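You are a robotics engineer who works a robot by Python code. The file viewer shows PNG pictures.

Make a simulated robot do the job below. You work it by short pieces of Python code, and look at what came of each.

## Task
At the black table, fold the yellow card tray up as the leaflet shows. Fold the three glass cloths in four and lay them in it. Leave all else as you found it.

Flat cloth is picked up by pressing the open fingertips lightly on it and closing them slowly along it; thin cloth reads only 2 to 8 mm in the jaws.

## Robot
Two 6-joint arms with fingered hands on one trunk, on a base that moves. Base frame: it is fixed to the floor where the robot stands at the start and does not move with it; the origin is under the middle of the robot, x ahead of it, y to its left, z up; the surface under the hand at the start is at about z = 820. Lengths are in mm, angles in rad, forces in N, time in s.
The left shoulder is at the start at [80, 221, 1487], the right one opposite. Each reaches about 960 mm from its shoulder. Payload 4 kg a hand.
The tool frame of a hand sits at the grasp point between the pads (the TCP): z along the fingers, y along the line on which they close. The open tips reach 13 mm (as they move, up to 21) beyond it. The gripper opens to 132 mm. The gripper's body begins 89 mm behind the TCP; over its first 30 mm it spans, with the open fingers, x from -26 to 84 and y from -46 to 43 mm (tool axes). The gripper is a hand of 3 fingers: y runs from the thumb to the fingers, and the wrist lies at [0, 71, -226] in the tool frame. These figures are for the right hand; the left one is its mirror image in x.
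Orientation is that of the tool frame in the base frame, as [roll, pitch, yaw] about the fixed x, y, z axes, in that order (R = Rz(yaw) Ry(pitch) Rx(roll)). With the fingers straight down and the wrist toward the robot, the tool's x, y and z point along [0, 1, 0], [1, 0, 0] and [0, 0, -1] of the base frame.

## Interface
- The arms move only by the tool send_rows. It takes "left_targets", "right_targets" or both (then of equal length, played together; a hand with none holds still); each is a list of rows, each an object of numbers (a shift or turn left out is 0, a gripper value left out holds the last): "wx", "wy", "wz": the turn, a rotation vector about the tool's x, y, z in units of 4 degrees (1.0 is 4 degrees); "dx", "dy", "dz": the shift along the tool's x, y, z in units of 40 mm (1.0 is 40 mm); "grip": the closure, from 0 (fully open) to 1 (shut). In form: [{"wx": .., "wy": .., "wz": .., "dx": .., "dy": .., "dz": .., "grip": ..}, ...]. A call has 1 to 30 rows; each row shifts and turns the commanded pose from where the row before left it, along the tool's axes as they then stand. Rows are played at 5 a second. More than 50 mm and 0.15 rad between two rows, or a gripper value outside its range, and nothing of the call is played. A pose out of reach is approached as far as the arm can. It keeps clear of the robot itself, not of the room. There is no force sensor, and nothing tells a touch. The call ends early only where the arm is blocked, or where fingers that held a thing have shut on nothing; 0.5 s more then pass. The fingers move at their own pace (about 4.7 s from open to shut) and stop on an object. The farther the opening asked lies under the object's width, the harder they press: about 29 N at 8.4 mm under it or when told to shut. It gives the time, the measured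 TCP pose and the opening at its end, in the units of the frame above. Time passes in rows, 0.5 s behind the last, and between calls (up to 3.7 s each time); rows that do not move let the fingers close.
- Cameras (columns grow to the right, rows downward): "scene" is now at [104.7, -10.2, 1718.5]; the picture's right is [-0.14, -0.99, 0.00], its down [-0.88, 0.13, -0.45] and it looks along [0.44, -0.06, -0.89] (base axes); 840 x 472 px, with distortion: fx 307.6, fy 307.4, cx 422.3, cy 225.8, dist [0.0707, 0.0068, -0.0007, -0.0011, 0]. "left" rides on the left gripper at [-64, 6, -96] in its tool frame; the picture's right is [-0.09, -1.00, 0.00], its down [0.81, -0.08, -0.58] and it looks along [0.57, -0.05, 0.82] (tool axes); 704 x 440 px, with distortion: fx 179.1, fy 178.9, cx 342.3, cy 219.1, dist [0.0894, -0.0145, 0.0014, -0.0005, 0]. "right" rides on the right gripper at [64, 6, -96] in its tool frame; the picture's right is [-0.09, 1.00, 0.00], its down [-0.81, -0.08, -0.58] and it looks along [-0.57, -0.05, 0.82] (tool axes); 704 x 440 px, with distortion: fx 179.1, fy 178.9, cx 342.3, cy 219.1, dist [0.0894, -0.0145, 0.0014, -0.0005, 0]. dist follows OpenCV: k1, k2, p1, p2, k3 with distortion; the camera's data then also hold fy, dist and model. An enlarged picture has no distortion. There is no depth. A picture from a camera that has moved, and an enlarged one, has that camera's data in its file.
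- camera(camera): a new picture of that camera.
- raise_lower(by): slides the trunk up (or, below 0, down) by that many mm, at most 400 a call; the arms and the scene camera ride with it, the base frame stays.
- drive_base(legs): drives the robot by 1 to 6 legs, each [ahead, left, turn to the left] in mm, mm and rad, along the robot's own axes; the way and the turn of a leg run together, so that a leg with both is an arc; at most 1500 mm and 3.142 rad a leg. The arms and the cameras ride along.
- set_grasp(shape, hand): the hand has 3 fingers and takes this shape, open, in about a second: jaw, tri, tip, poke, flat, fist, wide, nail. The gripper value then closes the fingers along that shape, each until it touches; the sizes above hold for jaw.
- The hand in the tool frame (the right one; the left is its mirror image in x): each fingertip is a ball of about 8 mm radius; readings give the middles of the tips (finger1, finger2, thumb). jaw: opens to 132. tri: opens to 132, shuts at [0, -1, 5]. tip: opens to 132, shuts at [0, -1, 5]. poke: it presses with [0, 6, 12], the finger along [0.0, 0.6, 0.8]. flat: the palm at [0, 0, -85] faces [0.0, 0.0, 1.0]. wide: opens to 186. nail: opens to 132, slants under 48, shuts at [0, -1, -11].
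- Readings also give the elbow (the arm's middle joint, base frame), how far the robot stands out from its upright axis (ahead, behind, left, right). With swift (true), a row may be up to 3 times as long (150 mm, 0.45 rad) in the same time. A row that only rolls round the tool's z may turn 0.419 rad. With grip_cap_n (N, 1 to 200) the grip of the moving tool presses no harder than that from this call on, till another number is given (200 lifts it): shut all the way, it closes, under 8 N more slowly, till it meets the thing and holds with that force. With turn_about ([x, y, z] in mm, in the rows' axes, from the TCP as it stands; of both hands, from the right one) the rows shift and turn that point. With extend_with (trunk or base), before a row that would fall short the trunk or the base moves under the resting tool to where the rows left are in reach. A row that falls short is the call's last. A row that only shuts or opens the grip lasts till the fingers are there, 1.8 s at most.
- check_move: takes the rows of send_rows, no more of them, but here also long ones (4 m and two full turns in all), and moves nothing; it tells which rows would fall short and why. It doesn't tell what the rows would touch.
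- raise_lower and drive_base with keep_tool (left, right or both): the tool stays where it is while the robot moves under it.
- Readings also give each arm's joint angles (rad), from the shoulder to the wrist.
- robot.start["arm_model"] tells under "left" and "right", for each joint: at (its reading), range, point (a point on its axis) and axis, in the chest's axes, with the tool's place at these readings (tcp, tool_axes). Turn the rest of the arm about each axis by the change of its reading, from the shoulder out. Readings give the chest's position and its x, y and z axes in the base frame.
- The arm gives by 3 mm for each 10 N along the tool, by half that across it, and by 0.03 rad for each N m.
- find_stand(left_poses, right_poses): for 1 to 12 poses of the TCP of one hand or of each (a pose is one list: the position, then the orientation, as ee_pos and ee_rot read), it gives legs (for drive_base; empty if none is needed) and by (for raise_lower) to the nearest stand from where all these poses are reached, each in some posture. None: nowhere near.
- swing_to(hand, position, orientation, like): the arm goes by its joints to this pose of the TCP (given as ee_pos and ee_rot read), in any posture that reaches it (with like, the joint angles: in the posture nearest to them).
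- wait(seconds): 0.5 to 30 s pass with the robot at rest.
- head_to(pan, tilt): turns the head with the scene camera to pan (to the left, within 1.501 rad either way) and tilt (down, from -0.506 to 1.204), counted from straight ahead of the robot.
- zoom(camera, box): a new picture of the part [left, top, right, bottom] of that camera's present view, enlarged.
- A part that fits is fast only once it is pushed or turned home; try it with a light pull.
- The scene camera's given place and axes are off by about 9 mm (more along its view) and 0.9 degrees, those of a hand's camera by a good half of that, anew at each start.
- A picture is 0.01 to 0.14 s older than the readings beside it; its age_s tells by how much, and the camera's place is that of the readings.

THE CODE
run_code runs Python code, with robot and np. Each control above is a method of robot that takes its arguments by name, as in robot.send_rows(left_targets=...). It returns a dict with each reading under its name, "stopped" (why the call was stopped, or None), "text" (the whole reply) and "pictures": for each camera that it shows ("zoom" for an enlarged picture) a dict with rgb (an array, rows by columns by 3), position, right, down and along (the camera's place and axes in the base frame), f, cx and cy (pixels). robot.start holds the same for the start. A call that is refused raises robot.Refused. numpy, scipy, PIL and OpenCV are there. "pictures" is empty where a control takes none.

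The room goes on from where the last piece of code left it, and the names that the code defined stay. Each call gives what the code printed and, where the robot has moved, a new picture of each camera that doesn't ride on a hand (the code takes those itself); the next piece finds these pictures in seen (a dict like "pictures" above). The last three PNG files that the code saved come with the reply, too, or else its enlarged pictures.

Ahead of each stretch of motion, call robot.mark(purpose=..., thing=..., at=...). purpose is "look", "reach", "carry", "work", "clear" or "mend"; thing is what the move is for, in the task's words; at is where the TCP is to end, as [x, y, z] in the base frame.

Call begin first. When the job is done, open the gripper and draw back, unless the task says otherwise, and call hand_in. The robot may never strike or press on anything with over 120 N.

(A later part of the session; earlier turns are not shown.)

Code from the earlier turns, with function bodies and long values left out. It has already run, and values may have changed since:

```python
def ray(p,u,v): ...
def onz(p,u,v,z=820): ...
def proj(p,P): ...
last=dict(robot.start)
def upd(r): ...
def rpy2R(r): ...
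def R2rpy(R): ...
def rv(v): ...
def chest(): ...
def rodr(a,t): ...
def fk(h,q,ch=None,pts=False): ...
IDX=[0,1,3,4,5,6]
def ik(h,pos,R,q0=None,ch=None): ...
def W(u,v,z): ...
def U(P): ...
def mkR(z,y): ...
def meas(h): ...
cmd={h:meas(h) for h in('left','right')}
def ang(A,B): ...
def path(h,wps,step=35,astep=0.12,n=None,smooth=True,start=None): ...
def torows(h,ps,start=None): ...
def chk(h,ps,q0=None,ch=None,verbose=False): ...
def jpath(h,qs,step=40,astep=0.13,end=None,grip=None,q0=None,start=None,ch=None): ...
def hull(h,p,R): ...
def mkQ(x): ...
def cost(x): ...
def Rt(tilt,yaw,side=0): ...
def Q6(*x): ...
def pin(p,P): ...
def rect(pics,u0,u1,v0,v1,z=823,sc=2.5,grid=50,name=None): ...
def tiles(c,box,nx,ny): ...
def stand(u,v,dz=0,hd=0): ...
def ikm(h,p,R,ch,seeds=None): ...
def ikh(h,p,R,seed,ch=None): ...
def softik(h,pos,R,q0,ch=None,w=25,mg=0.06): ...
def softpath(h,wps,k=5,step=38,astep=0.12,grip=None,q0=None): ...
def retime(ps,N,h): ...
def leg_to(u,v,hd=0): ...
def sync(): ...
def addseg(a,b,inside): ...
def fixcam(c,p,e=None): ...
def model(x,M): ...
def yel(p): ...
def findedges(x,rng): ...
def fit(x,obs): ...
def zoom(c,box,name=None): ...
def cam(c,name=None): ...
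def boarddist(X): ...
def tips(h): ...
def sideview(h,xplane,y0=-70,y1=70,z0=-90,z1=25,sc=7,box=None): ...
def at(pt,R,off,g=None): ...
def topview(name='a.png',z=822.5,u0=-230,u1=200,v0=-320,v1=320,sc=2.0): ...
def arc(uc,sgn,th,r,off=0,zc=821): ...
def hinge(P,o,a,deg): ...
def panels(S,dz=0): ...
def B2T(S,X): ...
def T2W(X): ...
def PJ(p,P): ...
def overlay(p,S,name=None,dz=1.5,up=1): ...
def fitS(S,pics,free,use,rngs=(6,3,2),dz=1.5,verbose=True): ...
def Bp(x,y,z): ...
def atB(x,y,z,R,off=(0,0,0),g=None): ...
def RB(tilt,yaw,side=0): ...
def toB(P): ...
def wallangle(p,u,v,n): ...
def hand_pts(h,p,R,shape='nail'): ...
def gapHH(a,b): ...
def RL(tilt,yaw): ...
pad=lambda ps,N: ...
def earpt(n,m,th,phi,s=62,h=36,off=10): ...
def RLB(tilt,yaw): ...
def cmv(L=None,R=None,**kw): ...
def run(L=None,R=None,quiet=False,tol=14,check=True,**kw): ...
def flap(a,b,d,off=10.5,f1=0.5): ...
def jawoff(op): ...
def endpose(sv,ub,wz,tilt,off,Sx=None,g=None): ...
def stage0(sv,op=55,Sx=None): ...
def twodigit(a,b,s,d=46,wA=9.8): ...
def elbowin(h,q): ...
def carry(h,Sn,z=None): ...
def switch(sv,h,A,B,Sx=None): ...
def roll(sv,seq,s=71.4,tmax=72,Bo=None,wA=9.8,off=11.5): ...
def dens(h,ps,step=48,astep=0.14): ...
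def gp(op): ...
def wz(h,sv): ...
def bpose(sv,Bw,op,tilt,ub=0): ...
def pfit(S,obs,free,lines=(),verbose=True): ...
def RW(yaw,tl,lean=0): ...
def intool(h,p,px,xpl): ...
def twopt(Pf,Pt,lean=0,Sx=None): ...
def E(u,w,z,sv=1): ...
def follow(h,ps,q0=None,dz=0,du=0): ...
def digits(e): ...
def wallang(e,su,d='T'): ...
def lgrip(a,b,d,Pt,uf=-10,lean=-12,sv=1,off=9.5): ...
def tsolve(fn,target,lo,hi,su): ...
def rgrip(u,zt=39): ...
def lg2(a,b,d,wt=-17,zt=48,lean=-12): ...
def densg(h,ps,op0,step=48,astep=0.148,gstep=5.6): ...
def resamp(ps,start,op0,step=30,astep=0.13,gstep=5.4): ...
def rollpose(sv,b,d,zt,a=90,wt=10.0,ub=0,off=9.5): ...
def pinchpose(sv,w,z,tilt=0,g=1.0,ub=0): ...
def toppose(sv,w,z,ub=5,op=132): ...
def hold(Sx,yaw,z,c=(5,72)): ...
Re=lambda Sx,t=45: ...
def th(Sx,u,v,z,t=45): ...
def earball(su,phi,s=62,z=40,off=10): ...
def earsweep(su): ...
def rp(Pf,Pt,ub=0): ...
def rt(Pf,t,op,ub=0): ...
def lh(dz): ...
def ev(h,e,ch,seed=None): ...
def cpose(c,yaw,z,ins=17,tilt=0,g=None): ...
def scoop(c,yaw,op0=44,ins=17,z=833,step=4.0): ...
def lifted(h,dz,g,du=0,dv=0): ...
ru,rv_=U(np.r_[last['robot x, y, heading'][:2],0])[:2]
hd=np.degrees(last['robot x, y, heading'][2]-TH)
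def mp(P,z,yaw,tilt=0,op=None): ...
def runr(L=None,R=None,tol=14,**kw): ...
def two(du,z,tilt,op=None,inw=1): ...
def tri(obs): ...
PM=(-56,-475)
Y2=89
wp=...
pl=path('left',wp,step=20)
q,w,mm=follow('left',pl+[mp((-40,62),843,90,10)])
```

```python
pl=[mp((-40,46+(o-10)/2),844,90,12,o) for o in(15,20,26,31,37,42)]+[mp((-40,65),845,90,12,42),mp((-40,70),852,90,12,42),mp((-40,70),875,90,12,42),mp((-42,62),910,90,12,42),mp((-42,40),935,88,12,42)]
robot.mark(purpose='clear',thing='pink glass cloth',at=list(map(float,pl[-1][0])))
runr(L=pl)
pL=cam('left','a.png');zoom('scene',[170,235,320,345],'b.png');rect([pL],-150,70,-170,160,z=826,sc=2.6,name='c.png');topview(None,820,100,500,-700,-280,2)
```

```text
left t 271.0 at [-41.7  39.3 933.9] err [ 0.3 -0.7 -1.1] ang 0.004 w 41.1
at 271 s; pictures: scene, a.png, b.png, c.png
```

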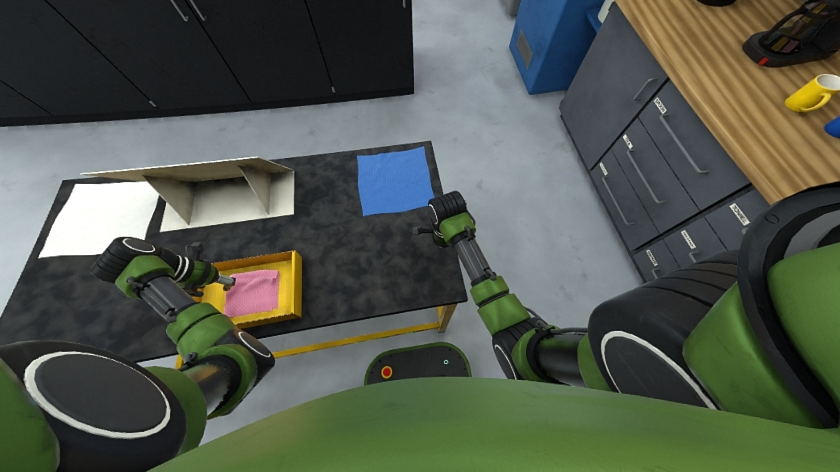

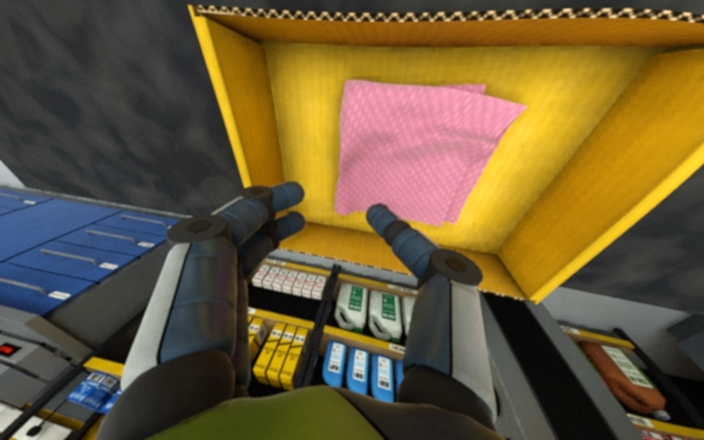

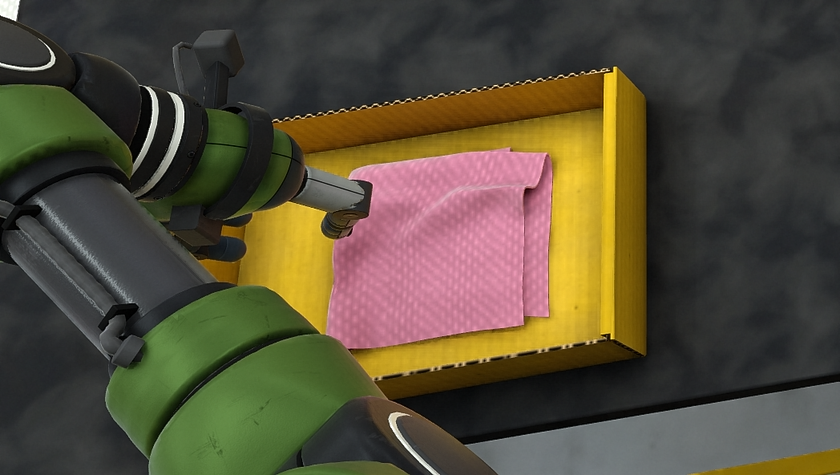

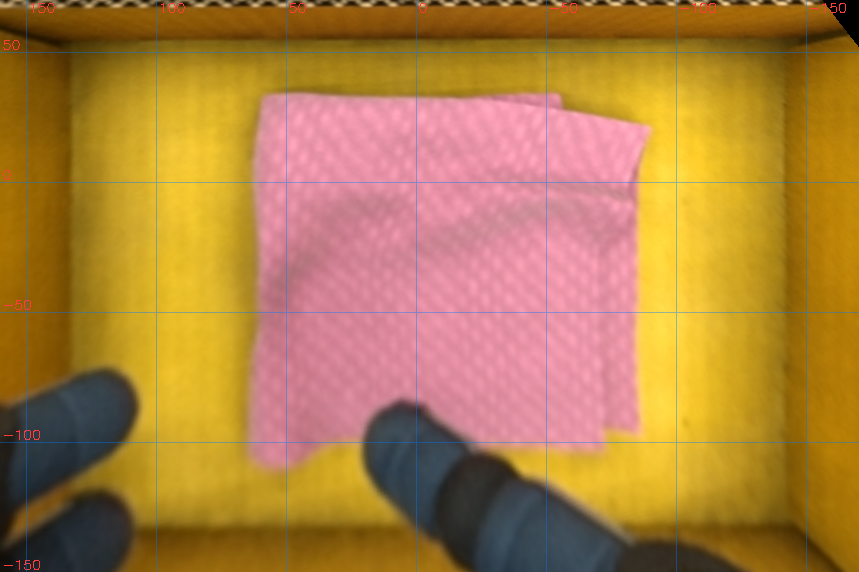

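```python
za=zoom('scene',[215,260,295,325],'a.png');zb=zoom('left',[400,60,560,240],'b.png');zc=zoom('left',[320,60,540,240])
rect([zc],-130,60,-130,90,z=828,sc=4,name='c.png',grid=25)
```

```text
at 271 s; pictures: a.png, b.png, c.png
```

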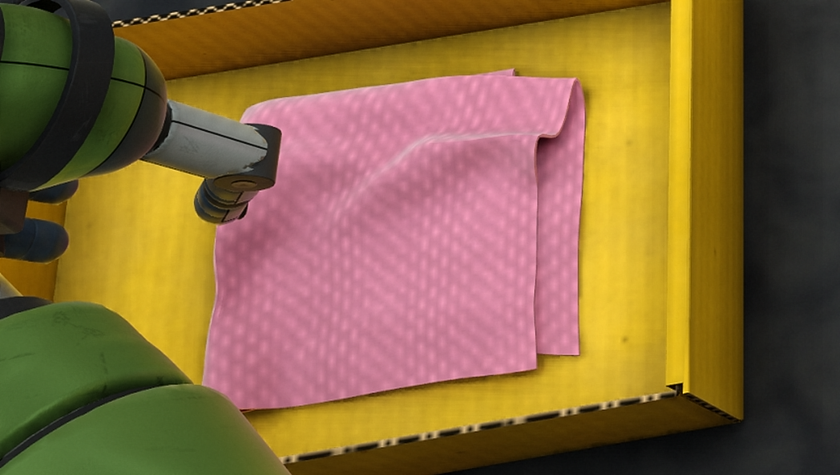

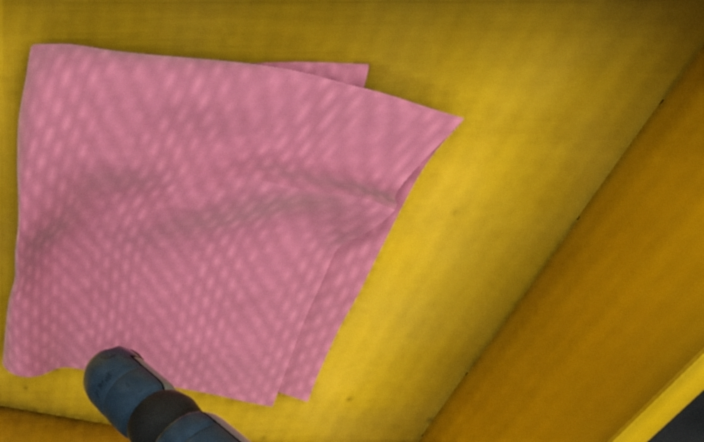

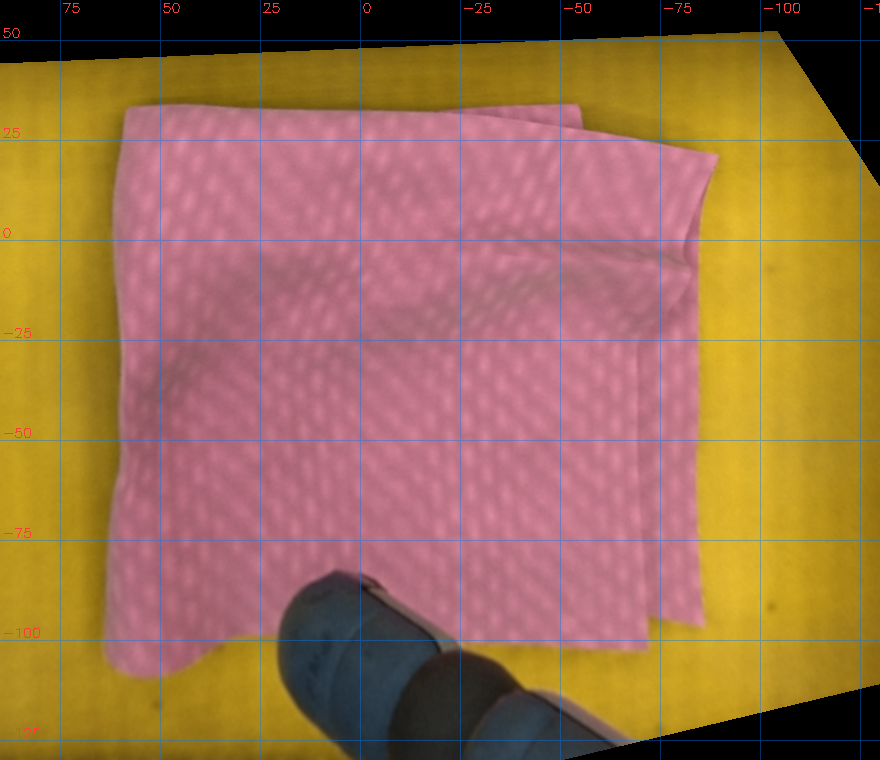

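```python
def thp(P,z,yaw=0,tilt=38,op=50): return at((P[0],P[1],z),RL(tilt,yaw),jawoff(op)[0],gp(op))
BL,BR=(206,-386),(210,-611)
for dz in(72,50,35):
    ch=stand(ru,rv_,dz,hd);out=[]
    for h,P in(('left',BL),('right',BR)):
        for nm,e in(('drag38',thp(P,828)),('drag46',thp(P,828,tilt=46)),('g',mp((35,P[1]+(18 if h=='left' else 30)),832,0,2)),('up',mp((10,P[1]+25),960,0,28))):
            q,er=ev(h,e,ch);out.append('%s e%.0f el%.2f p%.2f'%(nm,er,q[3],q[5]))
    print(dz,out)
```

```text
72 ['drag38 e5 el0.21 p-0.97', 'drag46 e0 el0.55 p-0.99', 'g e0 el0.71 p-1.79', 'up e0 el1.76 p-1.91', 'drag38 e5 el0.21 p-0.97', 'drag46 e0 el0.56 p-0.99', 'g e0 el0.66 p-1.78', 'up e0 el1.75 p-1.91']
50 ['drag38 e0 el0.52 p-1.17', 'drag46 e0 el0.75 p-1.11', 'g e0 el0.86 p-1.89', 'up e0 el1.83 p-1.97', 'drag38 e0 el0.52 p-1.17', 'drag46 e0 el0.75 p-1.11', 'g e0 el0.82 p-1.88', 'up e0 el1.81 p-1.97']
35 ['drag38 e0 el0.66 p-1.26', 'drag46 e0 el0.84 p-1.18', 'g e0 el0.95 p-1.95', 'up e1 el1.87 p-2.01', 'drag38 e0 el0.66 p-1.26', 'drag46 e0 el0.85 p-1.18', 'g e0 el0.91 p-1.94', 'up e1 el1.85 p-2.01']
at 271 s; pictures: none, as the robot has not moved
```

```python
T0=45
eL=thp(BL,862,0,T0);eR=thp(BR,862,0,T0)
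pl=path('left',[mp((-35,-80),975,72,14,50),mp((40,-270),965,30,32,50),eL],step=42,astep=0.13)
pr=path('right',[eR],n=6);pr=[(cmd['right'][0],cmd['right'][1],None)]*(len(pl)-6)+pr
pl+=[thp(BL,z,0,T0) for z in(843,831,826)];pr+=[thp(BR,z,0,T0) for z in(843,831,826)]
print(len(pl),min((boarddist(hand_pts('left',e[0],e[1],'jaw')[0])-hand_pts('left',e[0],e[1],'jaw')[1]).min() for e in pl))
robot.mark(purpose='reach',thing='blue glass cloth',at=list(map(float,pl[-1][0])))
runr(L=pl,R=pr);print(tips('left'),tips('right'))
cam('left','a.png');cam('right','b.png')
```

```text
18 207.36380755200454
Traceback (most recent call last):
  File "code143", line 8, in <module>
    runr(L=pl,R=pr);print(tips('left'),tips('right'))
    ~~~~^^^^^^^^^^^
  File "code128", line 5, in runr
    if not ok: raise RuntimeError('not run: '+t)
               ^^^^^^^^^^^^^^^^^^^^^^^^^^^^^^^^^
RuntimeError: not run: left hand would fall short: row 2, 3, 17, 18 (row 2: joint 5 at its end (1 is at the shoulder); short by 22.0 mm and 0.052 rad; another posture of the arm reaches the last pose; with extend_with the robot looks for a place from which the rows are in reach)
at 271 s; pictures: scene
```

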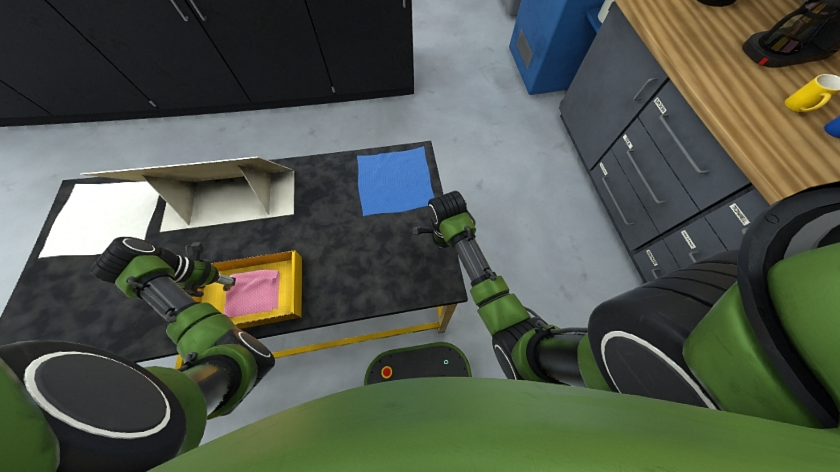

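```python
robot.mark(purpose='reach',thing='blue glass cloth',at=list(map(float,thp(BL,826,0,T0)[0])))
r=upd(robot.raise_lower(by=-17));sync()
qL=ikh('left',eL[0],eL[1],(0,0.5,0.9,0,-1.2,0.2))
em=mp((-5,-150),965,55,24,50);qm=ikh('left',em[0],em[1],(0.2,0.1,1.5,0.4,-1.6,0.8))
pl=jpath('left',[qm,qL],step=42,astep=0.13,end=eL,grip=gp(50))
pr=path('right',[eR],n=6);pr=[(cmd['right'][0],cmd['right'][1],None)]*(len(pl)-6)+pr
pl+=[thp(BL,z,0,T0) for z in(843,831,826)];pr+=[thp(BR,z,0,T0) for z in(843,831,826)]
print([U(e[0]).round(0).tolist() for e in pl[:6]])
runr(L=pl,R=pr);print(tips('left'),tips('right'))
cam('left','a.png');cam('right','b.png')
```

```text
left [ 226.6 -386.   889. ] [-0.25, 0.44, 0.88, -0.02, -1.24, 0.28] err 0.0 margin 0.77
left [  -5. -150.  965.] [0.23, -0.03, 1.81, 0.2, -1.98, 0.81] err 0.0 margin 0.03
[[-30.0, 2.0, 926.0], [-21.0, -35.0, 937.0], [-15.0, -74.0, 947.0], [-10.0, -111.0, 957.0], [-4.0, -145.0, 964.0], [9.0, -176.0, 963.0]]
left t 276.0 at [ 226.5 -386.5  854.7] err [-0.2 -0.5  1.7] ang 0.004 w 47.3
right t 276.0 at [ 231.  -611.4  854. ] err [ 0.3 -0.4  1. ] ang 0.002 w 47.5
[[ 253.2 -398.2  874.6]
 [ 253.3 -374.7  874.4]
 [ 207.3 -386.2  829.6]] [[ 257.5 -599.7  874.2]
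 [ 257.8 -622.6  873.3]
 [ 211.3 -610.8  829.9]]
at 276 s; pictures: scene, a.png, b.png
```

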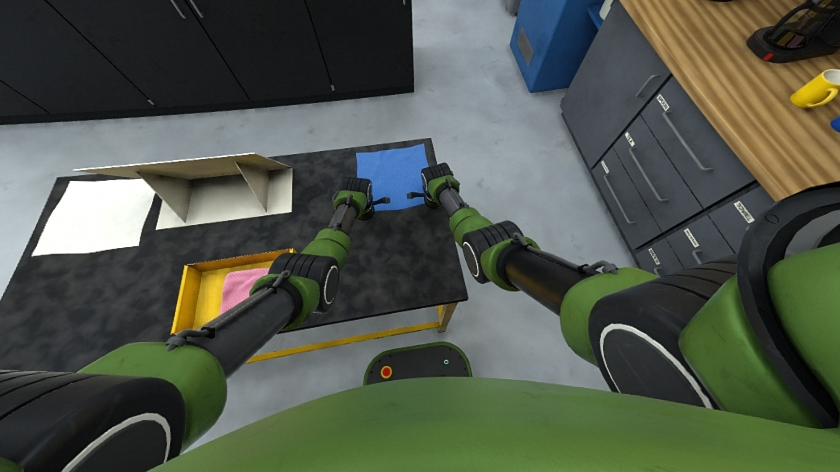

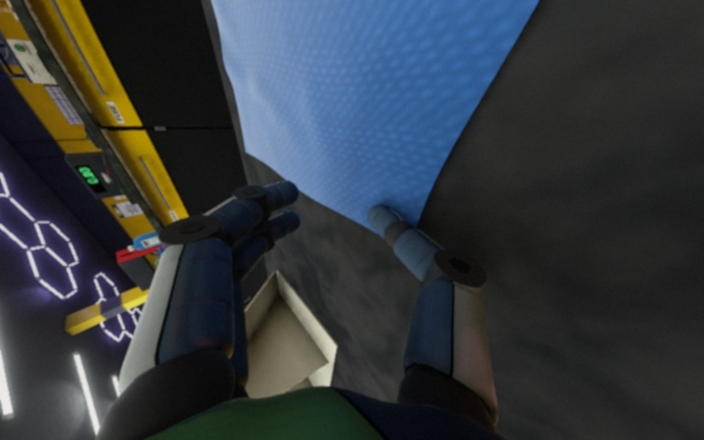

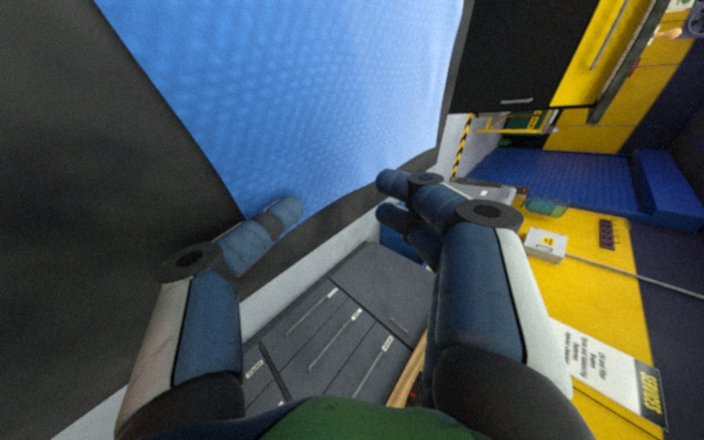

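```python
fr=[0.03,0.1,0.2,0.32,0.44,0.56,0.68,0.8,0.9,0.97,1.0]
pl=[thp((BL[0]-280*f,BL[1]+22*f),825.5,0,T0) for f in fr];pr=[thp((BR[0]-281*f,BR[1]+22*f),825.5,0,T0) for f in fr]
pl+=[thp((BL[0]-280,BL[1]+22),z,0,T0) for z in(826,836,850)];pr+=[thp((BR[0]-281,BR[1]+22),z,0,T0) for z in(826,836,850)]
robot.mark(purpose='carry',thing='blue glass cloth',at=list(map(float,pl[-1][0])))
runr(L=pl,R=pr)
pL=cam('left','a.png');pR=cam('right','b.png');topview('c.png',820,-180,260,-700,-280,2)
```

```text
left t 279.9 at [ -54.  -364.1  877.1] err [-0.7 -0.1  0.1] ang 0.004 w 49.5
right t 279.9 at [ -50.3 -589.3  876.7] err [ 0.  -0.3 -0.3] ang 0.002 w 50.6
at 280 s; pictures: scene, a.png, b.png, c.png
```

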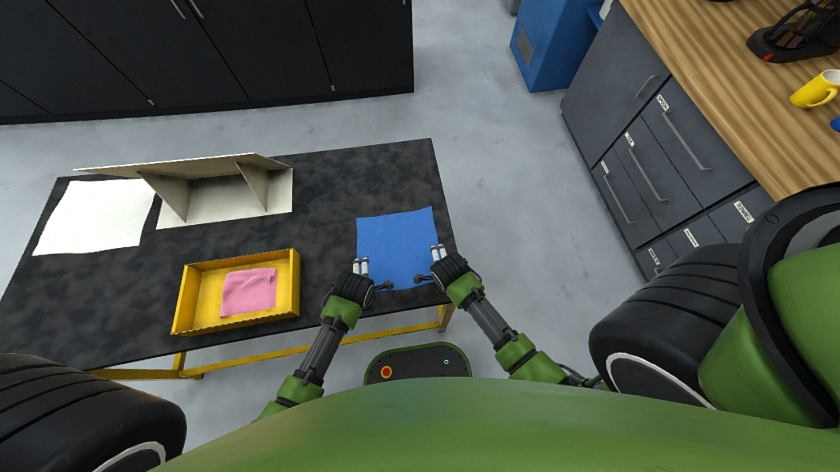

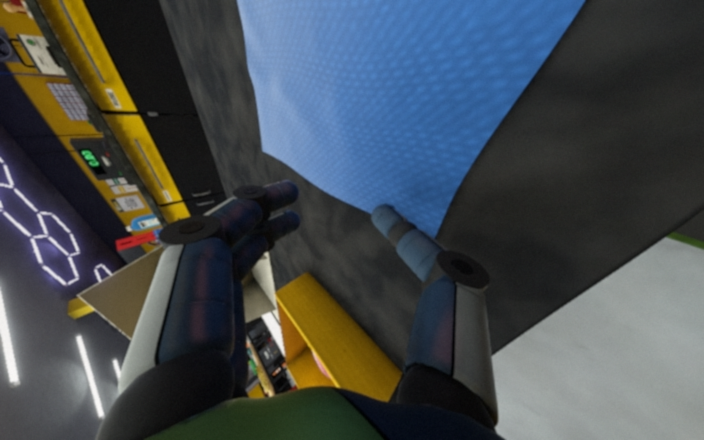

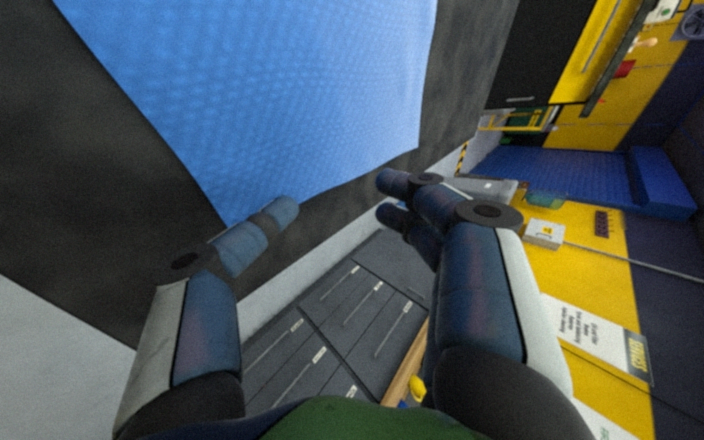

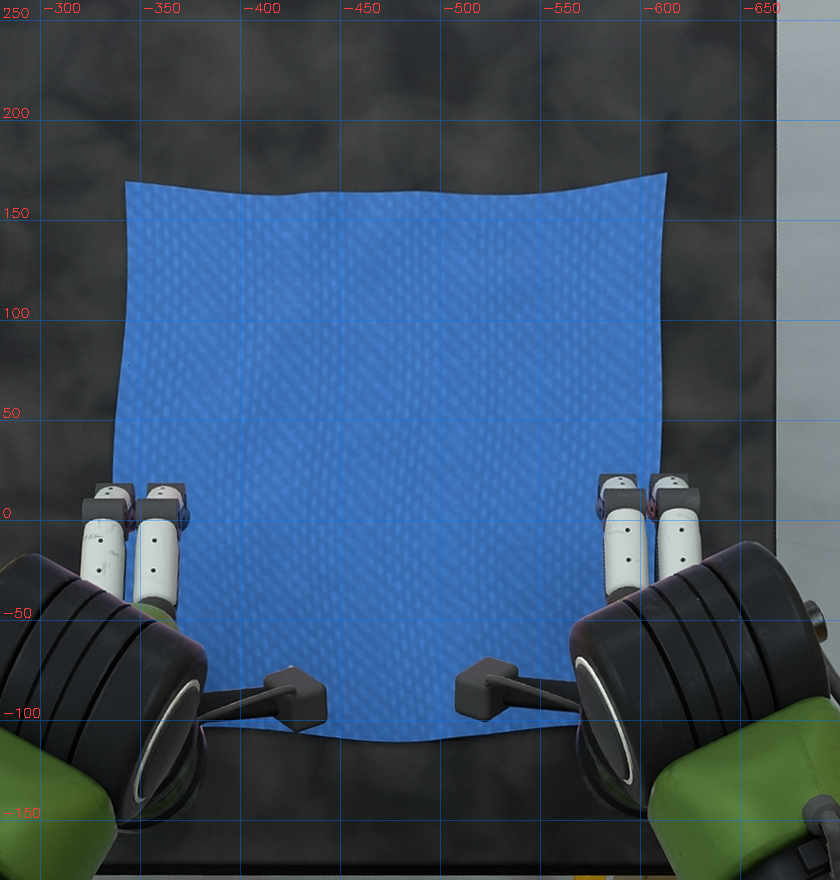

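```python
print(U(onz(pL,437,237,820.5)),U(onz(pR,228,227,820.5)))
PL,PR=(31.5,-366),(33.5,-582);YW=0.5
def closing(P,yaw,op0=50,z0=832.3,z1=830.6,tilt=2):
    ops=list(np.arange(op0-4,1,-4))+[0,0,0]
    return [mp(P,z1+(z0-z1)*max(o-10,0)/(op0-10),yaw,tilt,o) for o in ops]
pl=path('left',[mp((5,-365),868,YW,20,50),mp(PL,846,YW,3,50)],step=25,astep=0.13)
pr=path('right',[mp((7,-585),868,YW,20,50),mp(PR,846,YW,3,50)],n=len(pl))
pl+=[mp(PL,z,YW,2,50) for z in(838,833,832.3)];pr+=[mp(PR,z,YW,2,50) for z in(838,833,832.3)]
robot.mark(purpose='reach',thing='middle of the blue glass cloth',at=list(map(float,pl[-1][0])))
runr(L=pl+closing(PL,YW),R=pr+closing(PR,YW))
zoom('left',[220,100,460,300],'a.png');zoom('right',[230,100,470,300],'b.png');topview('c.png',820,-180,220,-700,-280,2)
```

```text
[-106.6 -351.1  820.5] [-101.8 -598.9  820.5]
left t 289.1 at [  31.5 -366.   832.1] err [-0.  -0.   1.5] ang 0.004 w 10.6
right t 289.1 at [  34.6 -582.3  831.6] err [ 1.1 -0.3  1. ] ang 0.003 w 8.4
at 289 s; pictures: scene, a.png, b.png, c.png
```

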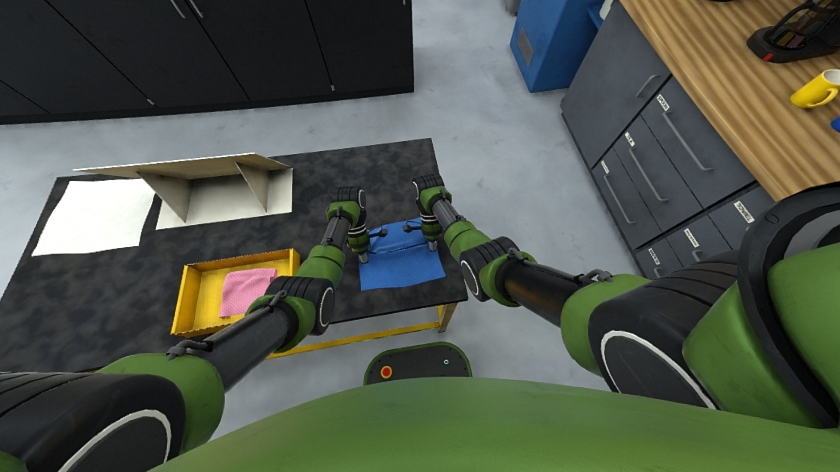

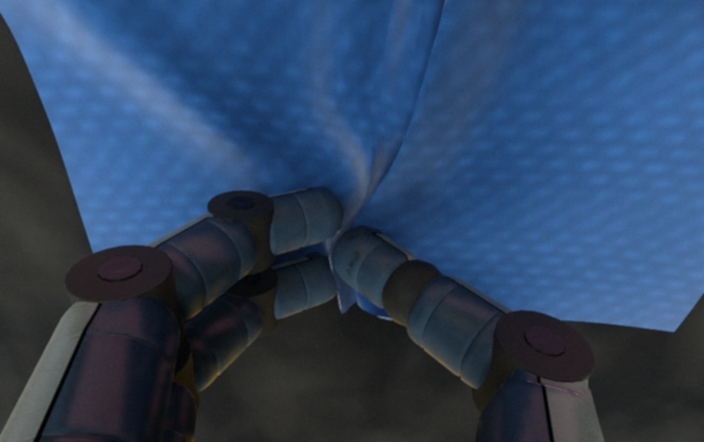

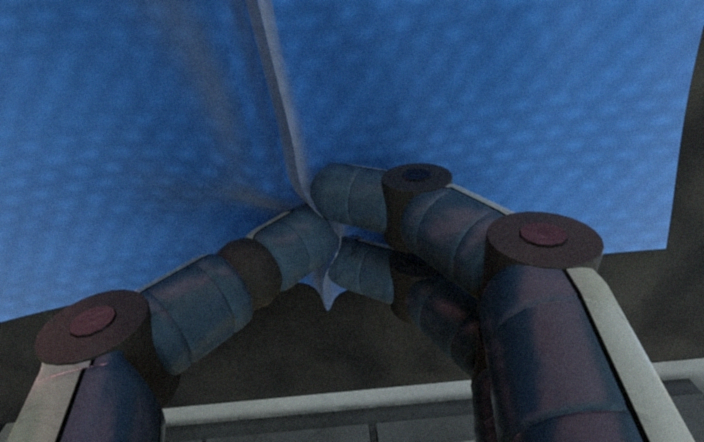

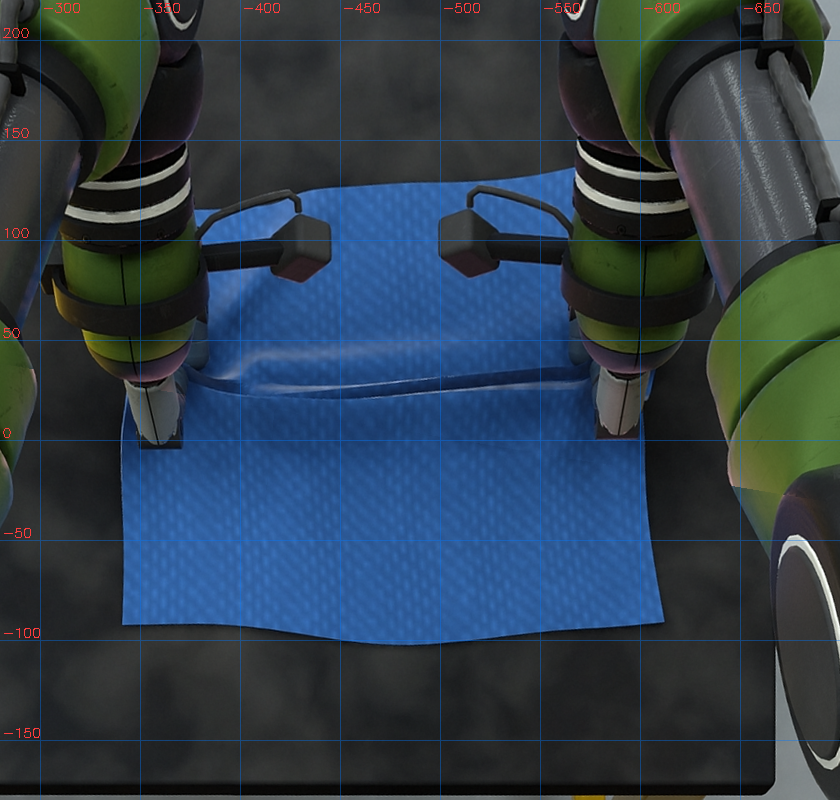

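```python
def restroke(P,yaw,op,zf=831.0):
    """fingers stay, the thumb steps out and draws cloth in"""
    y=np.array([np.cos(np.radians(yaw)),np.sin(np.radians(yaw))]);F=np.array(P)+7.5*y
    def ps(o,t,z): 
        R=RL(t,yaw);b=np.array([0,max(o/2+7.7,7.5),5.]);return at((F[0],F[1],z),R,b,gp(o))
    out=[ps(op*k/5,t,z) [:2]+(gp(op),) for k,t,z in[(0,-2,827),(1,-5,828),(2,-6,828.5),(3,-6,828.5),(4,-6,828.5),(5,-5,828.5),(5,-1,828),(5,4,828)]]
    out+=[ps(o,5,827.8) for o in list(np.linspace(op,0,7)[1:])]+[ps(0,5,827.5)]*3
    return out
pl=restroke(PL,YW,26);pr=restroke(PR,YW,22)
print([U(e[0]).round(1).tolist() for e in pl[::2]])
robot.mark(purpose='work',thing='blue glass cloth',at=list(map(float,pl[-1][0])))
runr(L=pl,R=pr)
zoom('left',[200,60,480,300],'a.png');zoom('right',[210,60,490,300],'b.png');topview('c.png',820,-180,220,-700,-280,2)
```

```text
[[31.5, -366.0, 832.3], [26.7, -366.0, 834.8], [21.5, -366.1, 835.4], [18.4, -366.1, 833.4], [20.1, -366.1, 831.2], [24.4, -366.1, 831.5], [28.7, -366.0, 831.9], [30.9, -366.0, 831.8], [30.9, -366.0, 831.8]]
left t 292.6 at [  30.2 -366.2  831.9] err [-0.7 -0.2  0.1] ang 0.004 w 11.0
right t 292.6 at [  32.9 -582.7  831.6] err [-0.  -0.7 -0.2] ang 0.005 w 9.0
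at 293 s; pictures: scene, a.png, b.png, c.png
```

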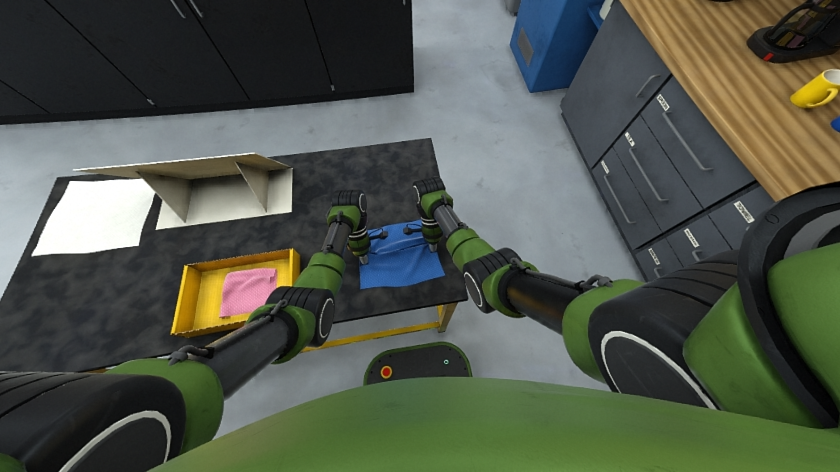

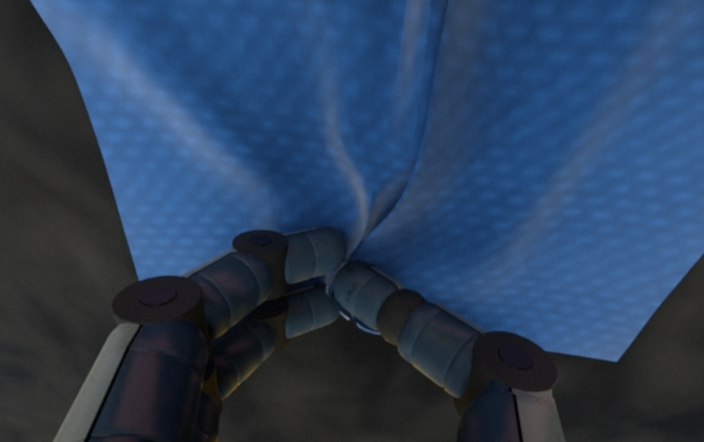

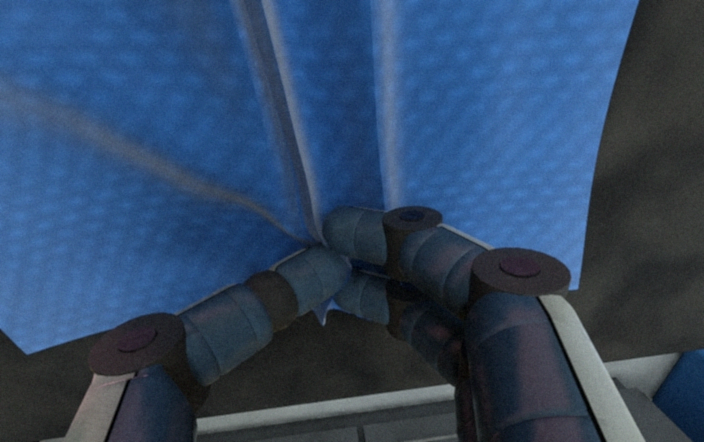

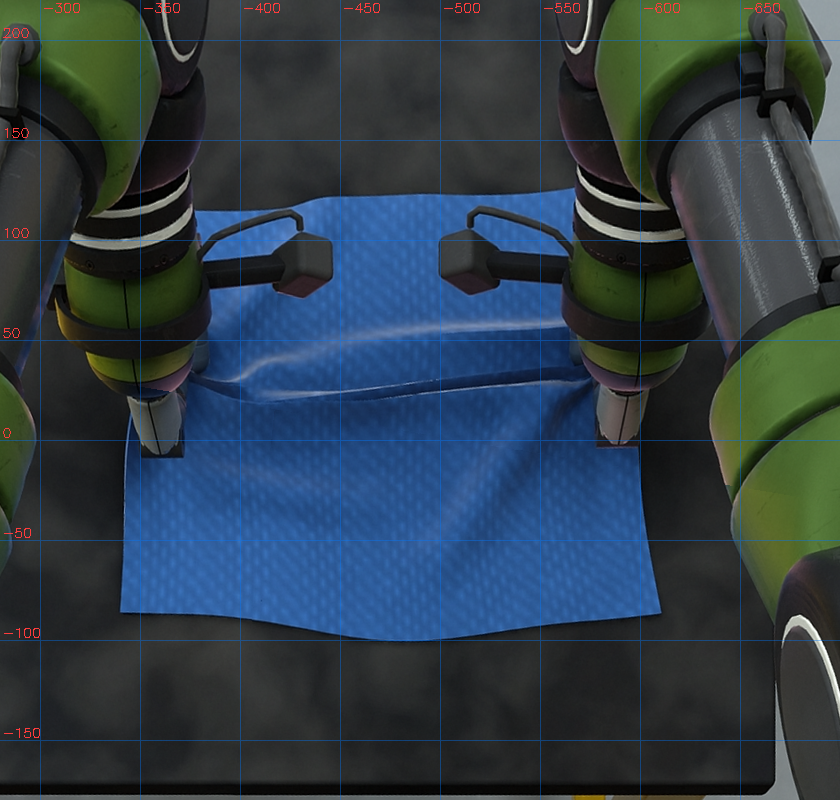

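```python
def twoU(u,z,tilt,op=None,inw=0): return mp((u,PL[1]-inw),z,YW,tilt,op),mp((u+PR[0]-PL[0],PR[1]+inw),z,YW,tilt,op)
def comb(uend=18):
    wp=[twoU(PL[0]-2,848,9),twoU(PL[0]-18,895,24),twoU(-50,945,35),twoU(-140,958,40),twoU(-200,945,43),twoU(-210,905,44)]
    pl=path('left',[w[0] for w in wp],step=25,astep=0.1);pr=path('right',[w[1] for w in wp],n=len(pl))
    wp=[twoU(-183,876,41),twoU(-135,864,33),twoU(-80,857,23),twoU(-25,849,14),twoU(uend,839,7)]
    pl2=path('left',[w[0] for w in wp],step=19,astep=0.08,start=pl[-1][:2]);pr2=path('right',[w[1] for w in wp],n=len(pl2),start=pr[-1][:2])
    return pl+pl2,pr+pr2
pl,pr=comb();print(len(pl))
robot.mark(purpose='work',thing='blue glass cloth',at=list(map(float,pl[-1][0])))
runr(L=pl,R=pr)
cam('left','a.png');cam('right','b.png');topview('c.png',822,-180,120,-680,-280,2.4)
```

```text
28
left t 299.1 at [  16.9 -366.3  837.6] err [-1.1 -0.3 -1.4] ang 0.006 w 9.9
right t 299.1 at [  20.4 -582.7  838. ] err [ 0.4 -0.7 -1. ] ang 0.003 w 8.6
at 299 s; pictures: scene, a.png, b.png, c.png
```

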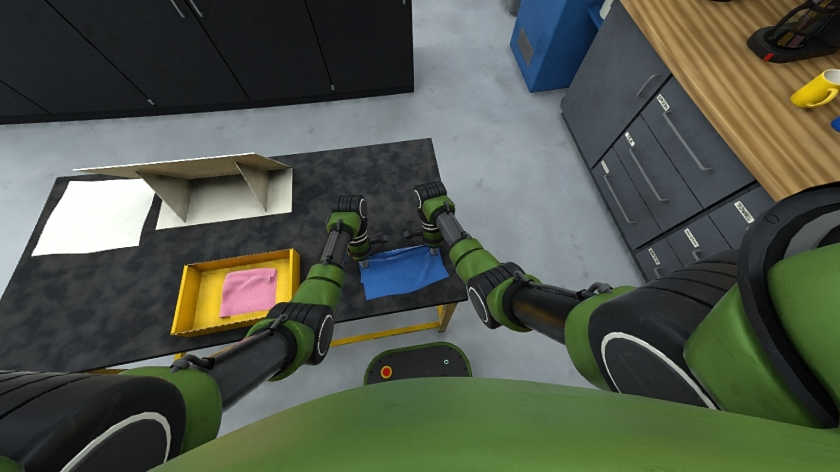

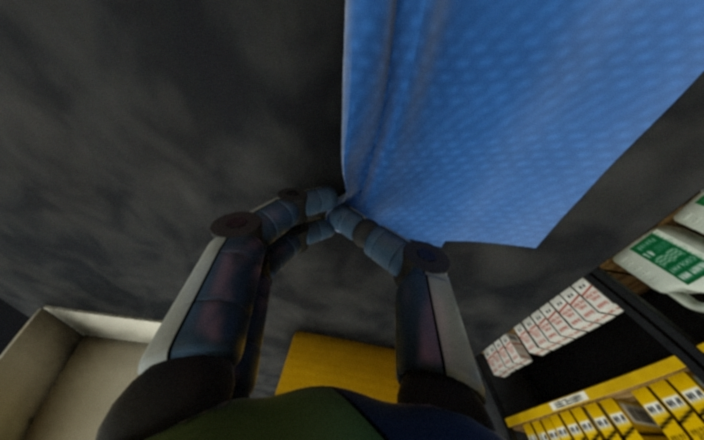

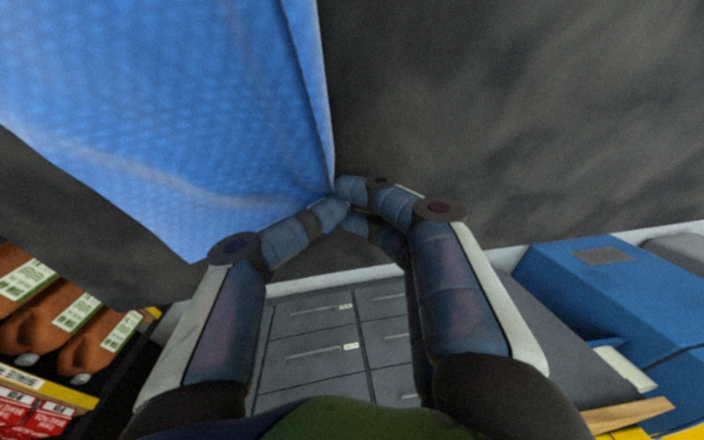

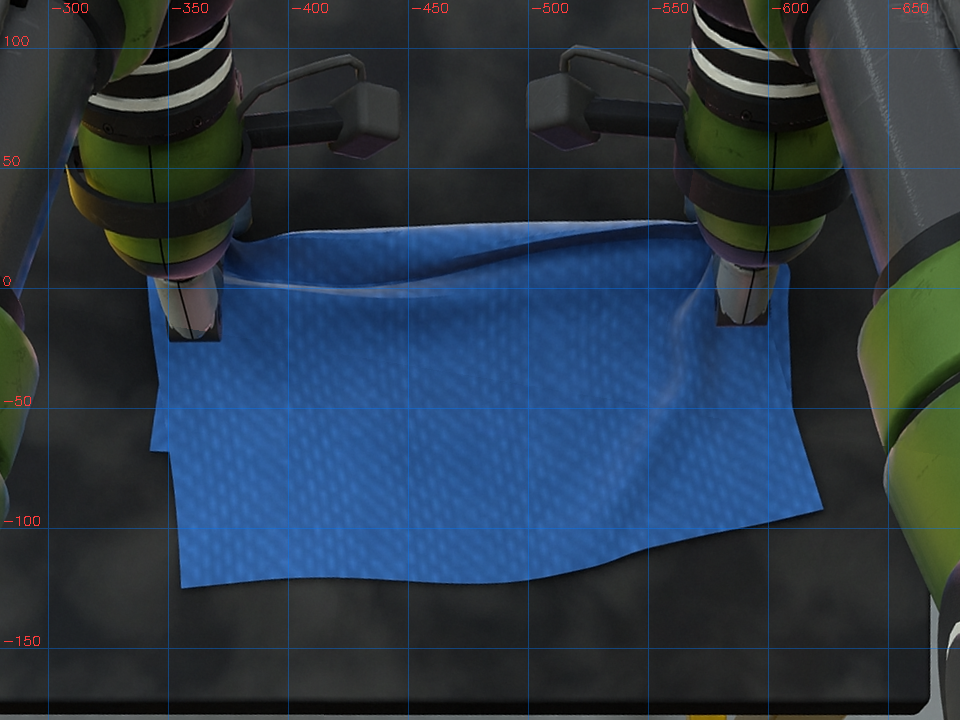

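```python
wp=[twoU(35,841,11),twoU(60,841,16),twoU(85,840,21)]
pl=path('left',[w[0] for w in wp],step=16,astep=0.08);pr=path('right',[w[1] for w in wp],n=len(pl))
pl+=[mp((85+(o-10)/2,PL[1]),841+(o-10)*0.15,YW,21,o) for o in(15,20,26,31,37,42)]
pl=pl[:-6]+[(p,R,gp(101)) for p,R,g in pl[-6:]]
pl+=path('left',[mp((95,PL[1]),868,YW,19,101),mp((45,-378),872,-8,12,101),mp((20,-383),866,-10,10,101)],n=11,start=pl[-1][:2])
robot.mark(purpose='mend',thing='blue glass cloth',at=list(map(float,pl[-1][0])))
runr(L=pl,R=pr)
pL=cam('left','a.png');cam('right','b.png');topview('c.png',822,-110,190,-680,-280,2.4)
```

```text
left t 304.0 at [  20.1 -382.9  865.7] err [ 0.1  0.1 -0.3] ang 0.008 w 100.1
right t 304.0 at [  87.5 -582.9  839.1] err [ 0.5 -0.9 -0.9] ang 0.004 w 8.6
at 304 s; pictures: scene, a.png, b.png, c.png
```

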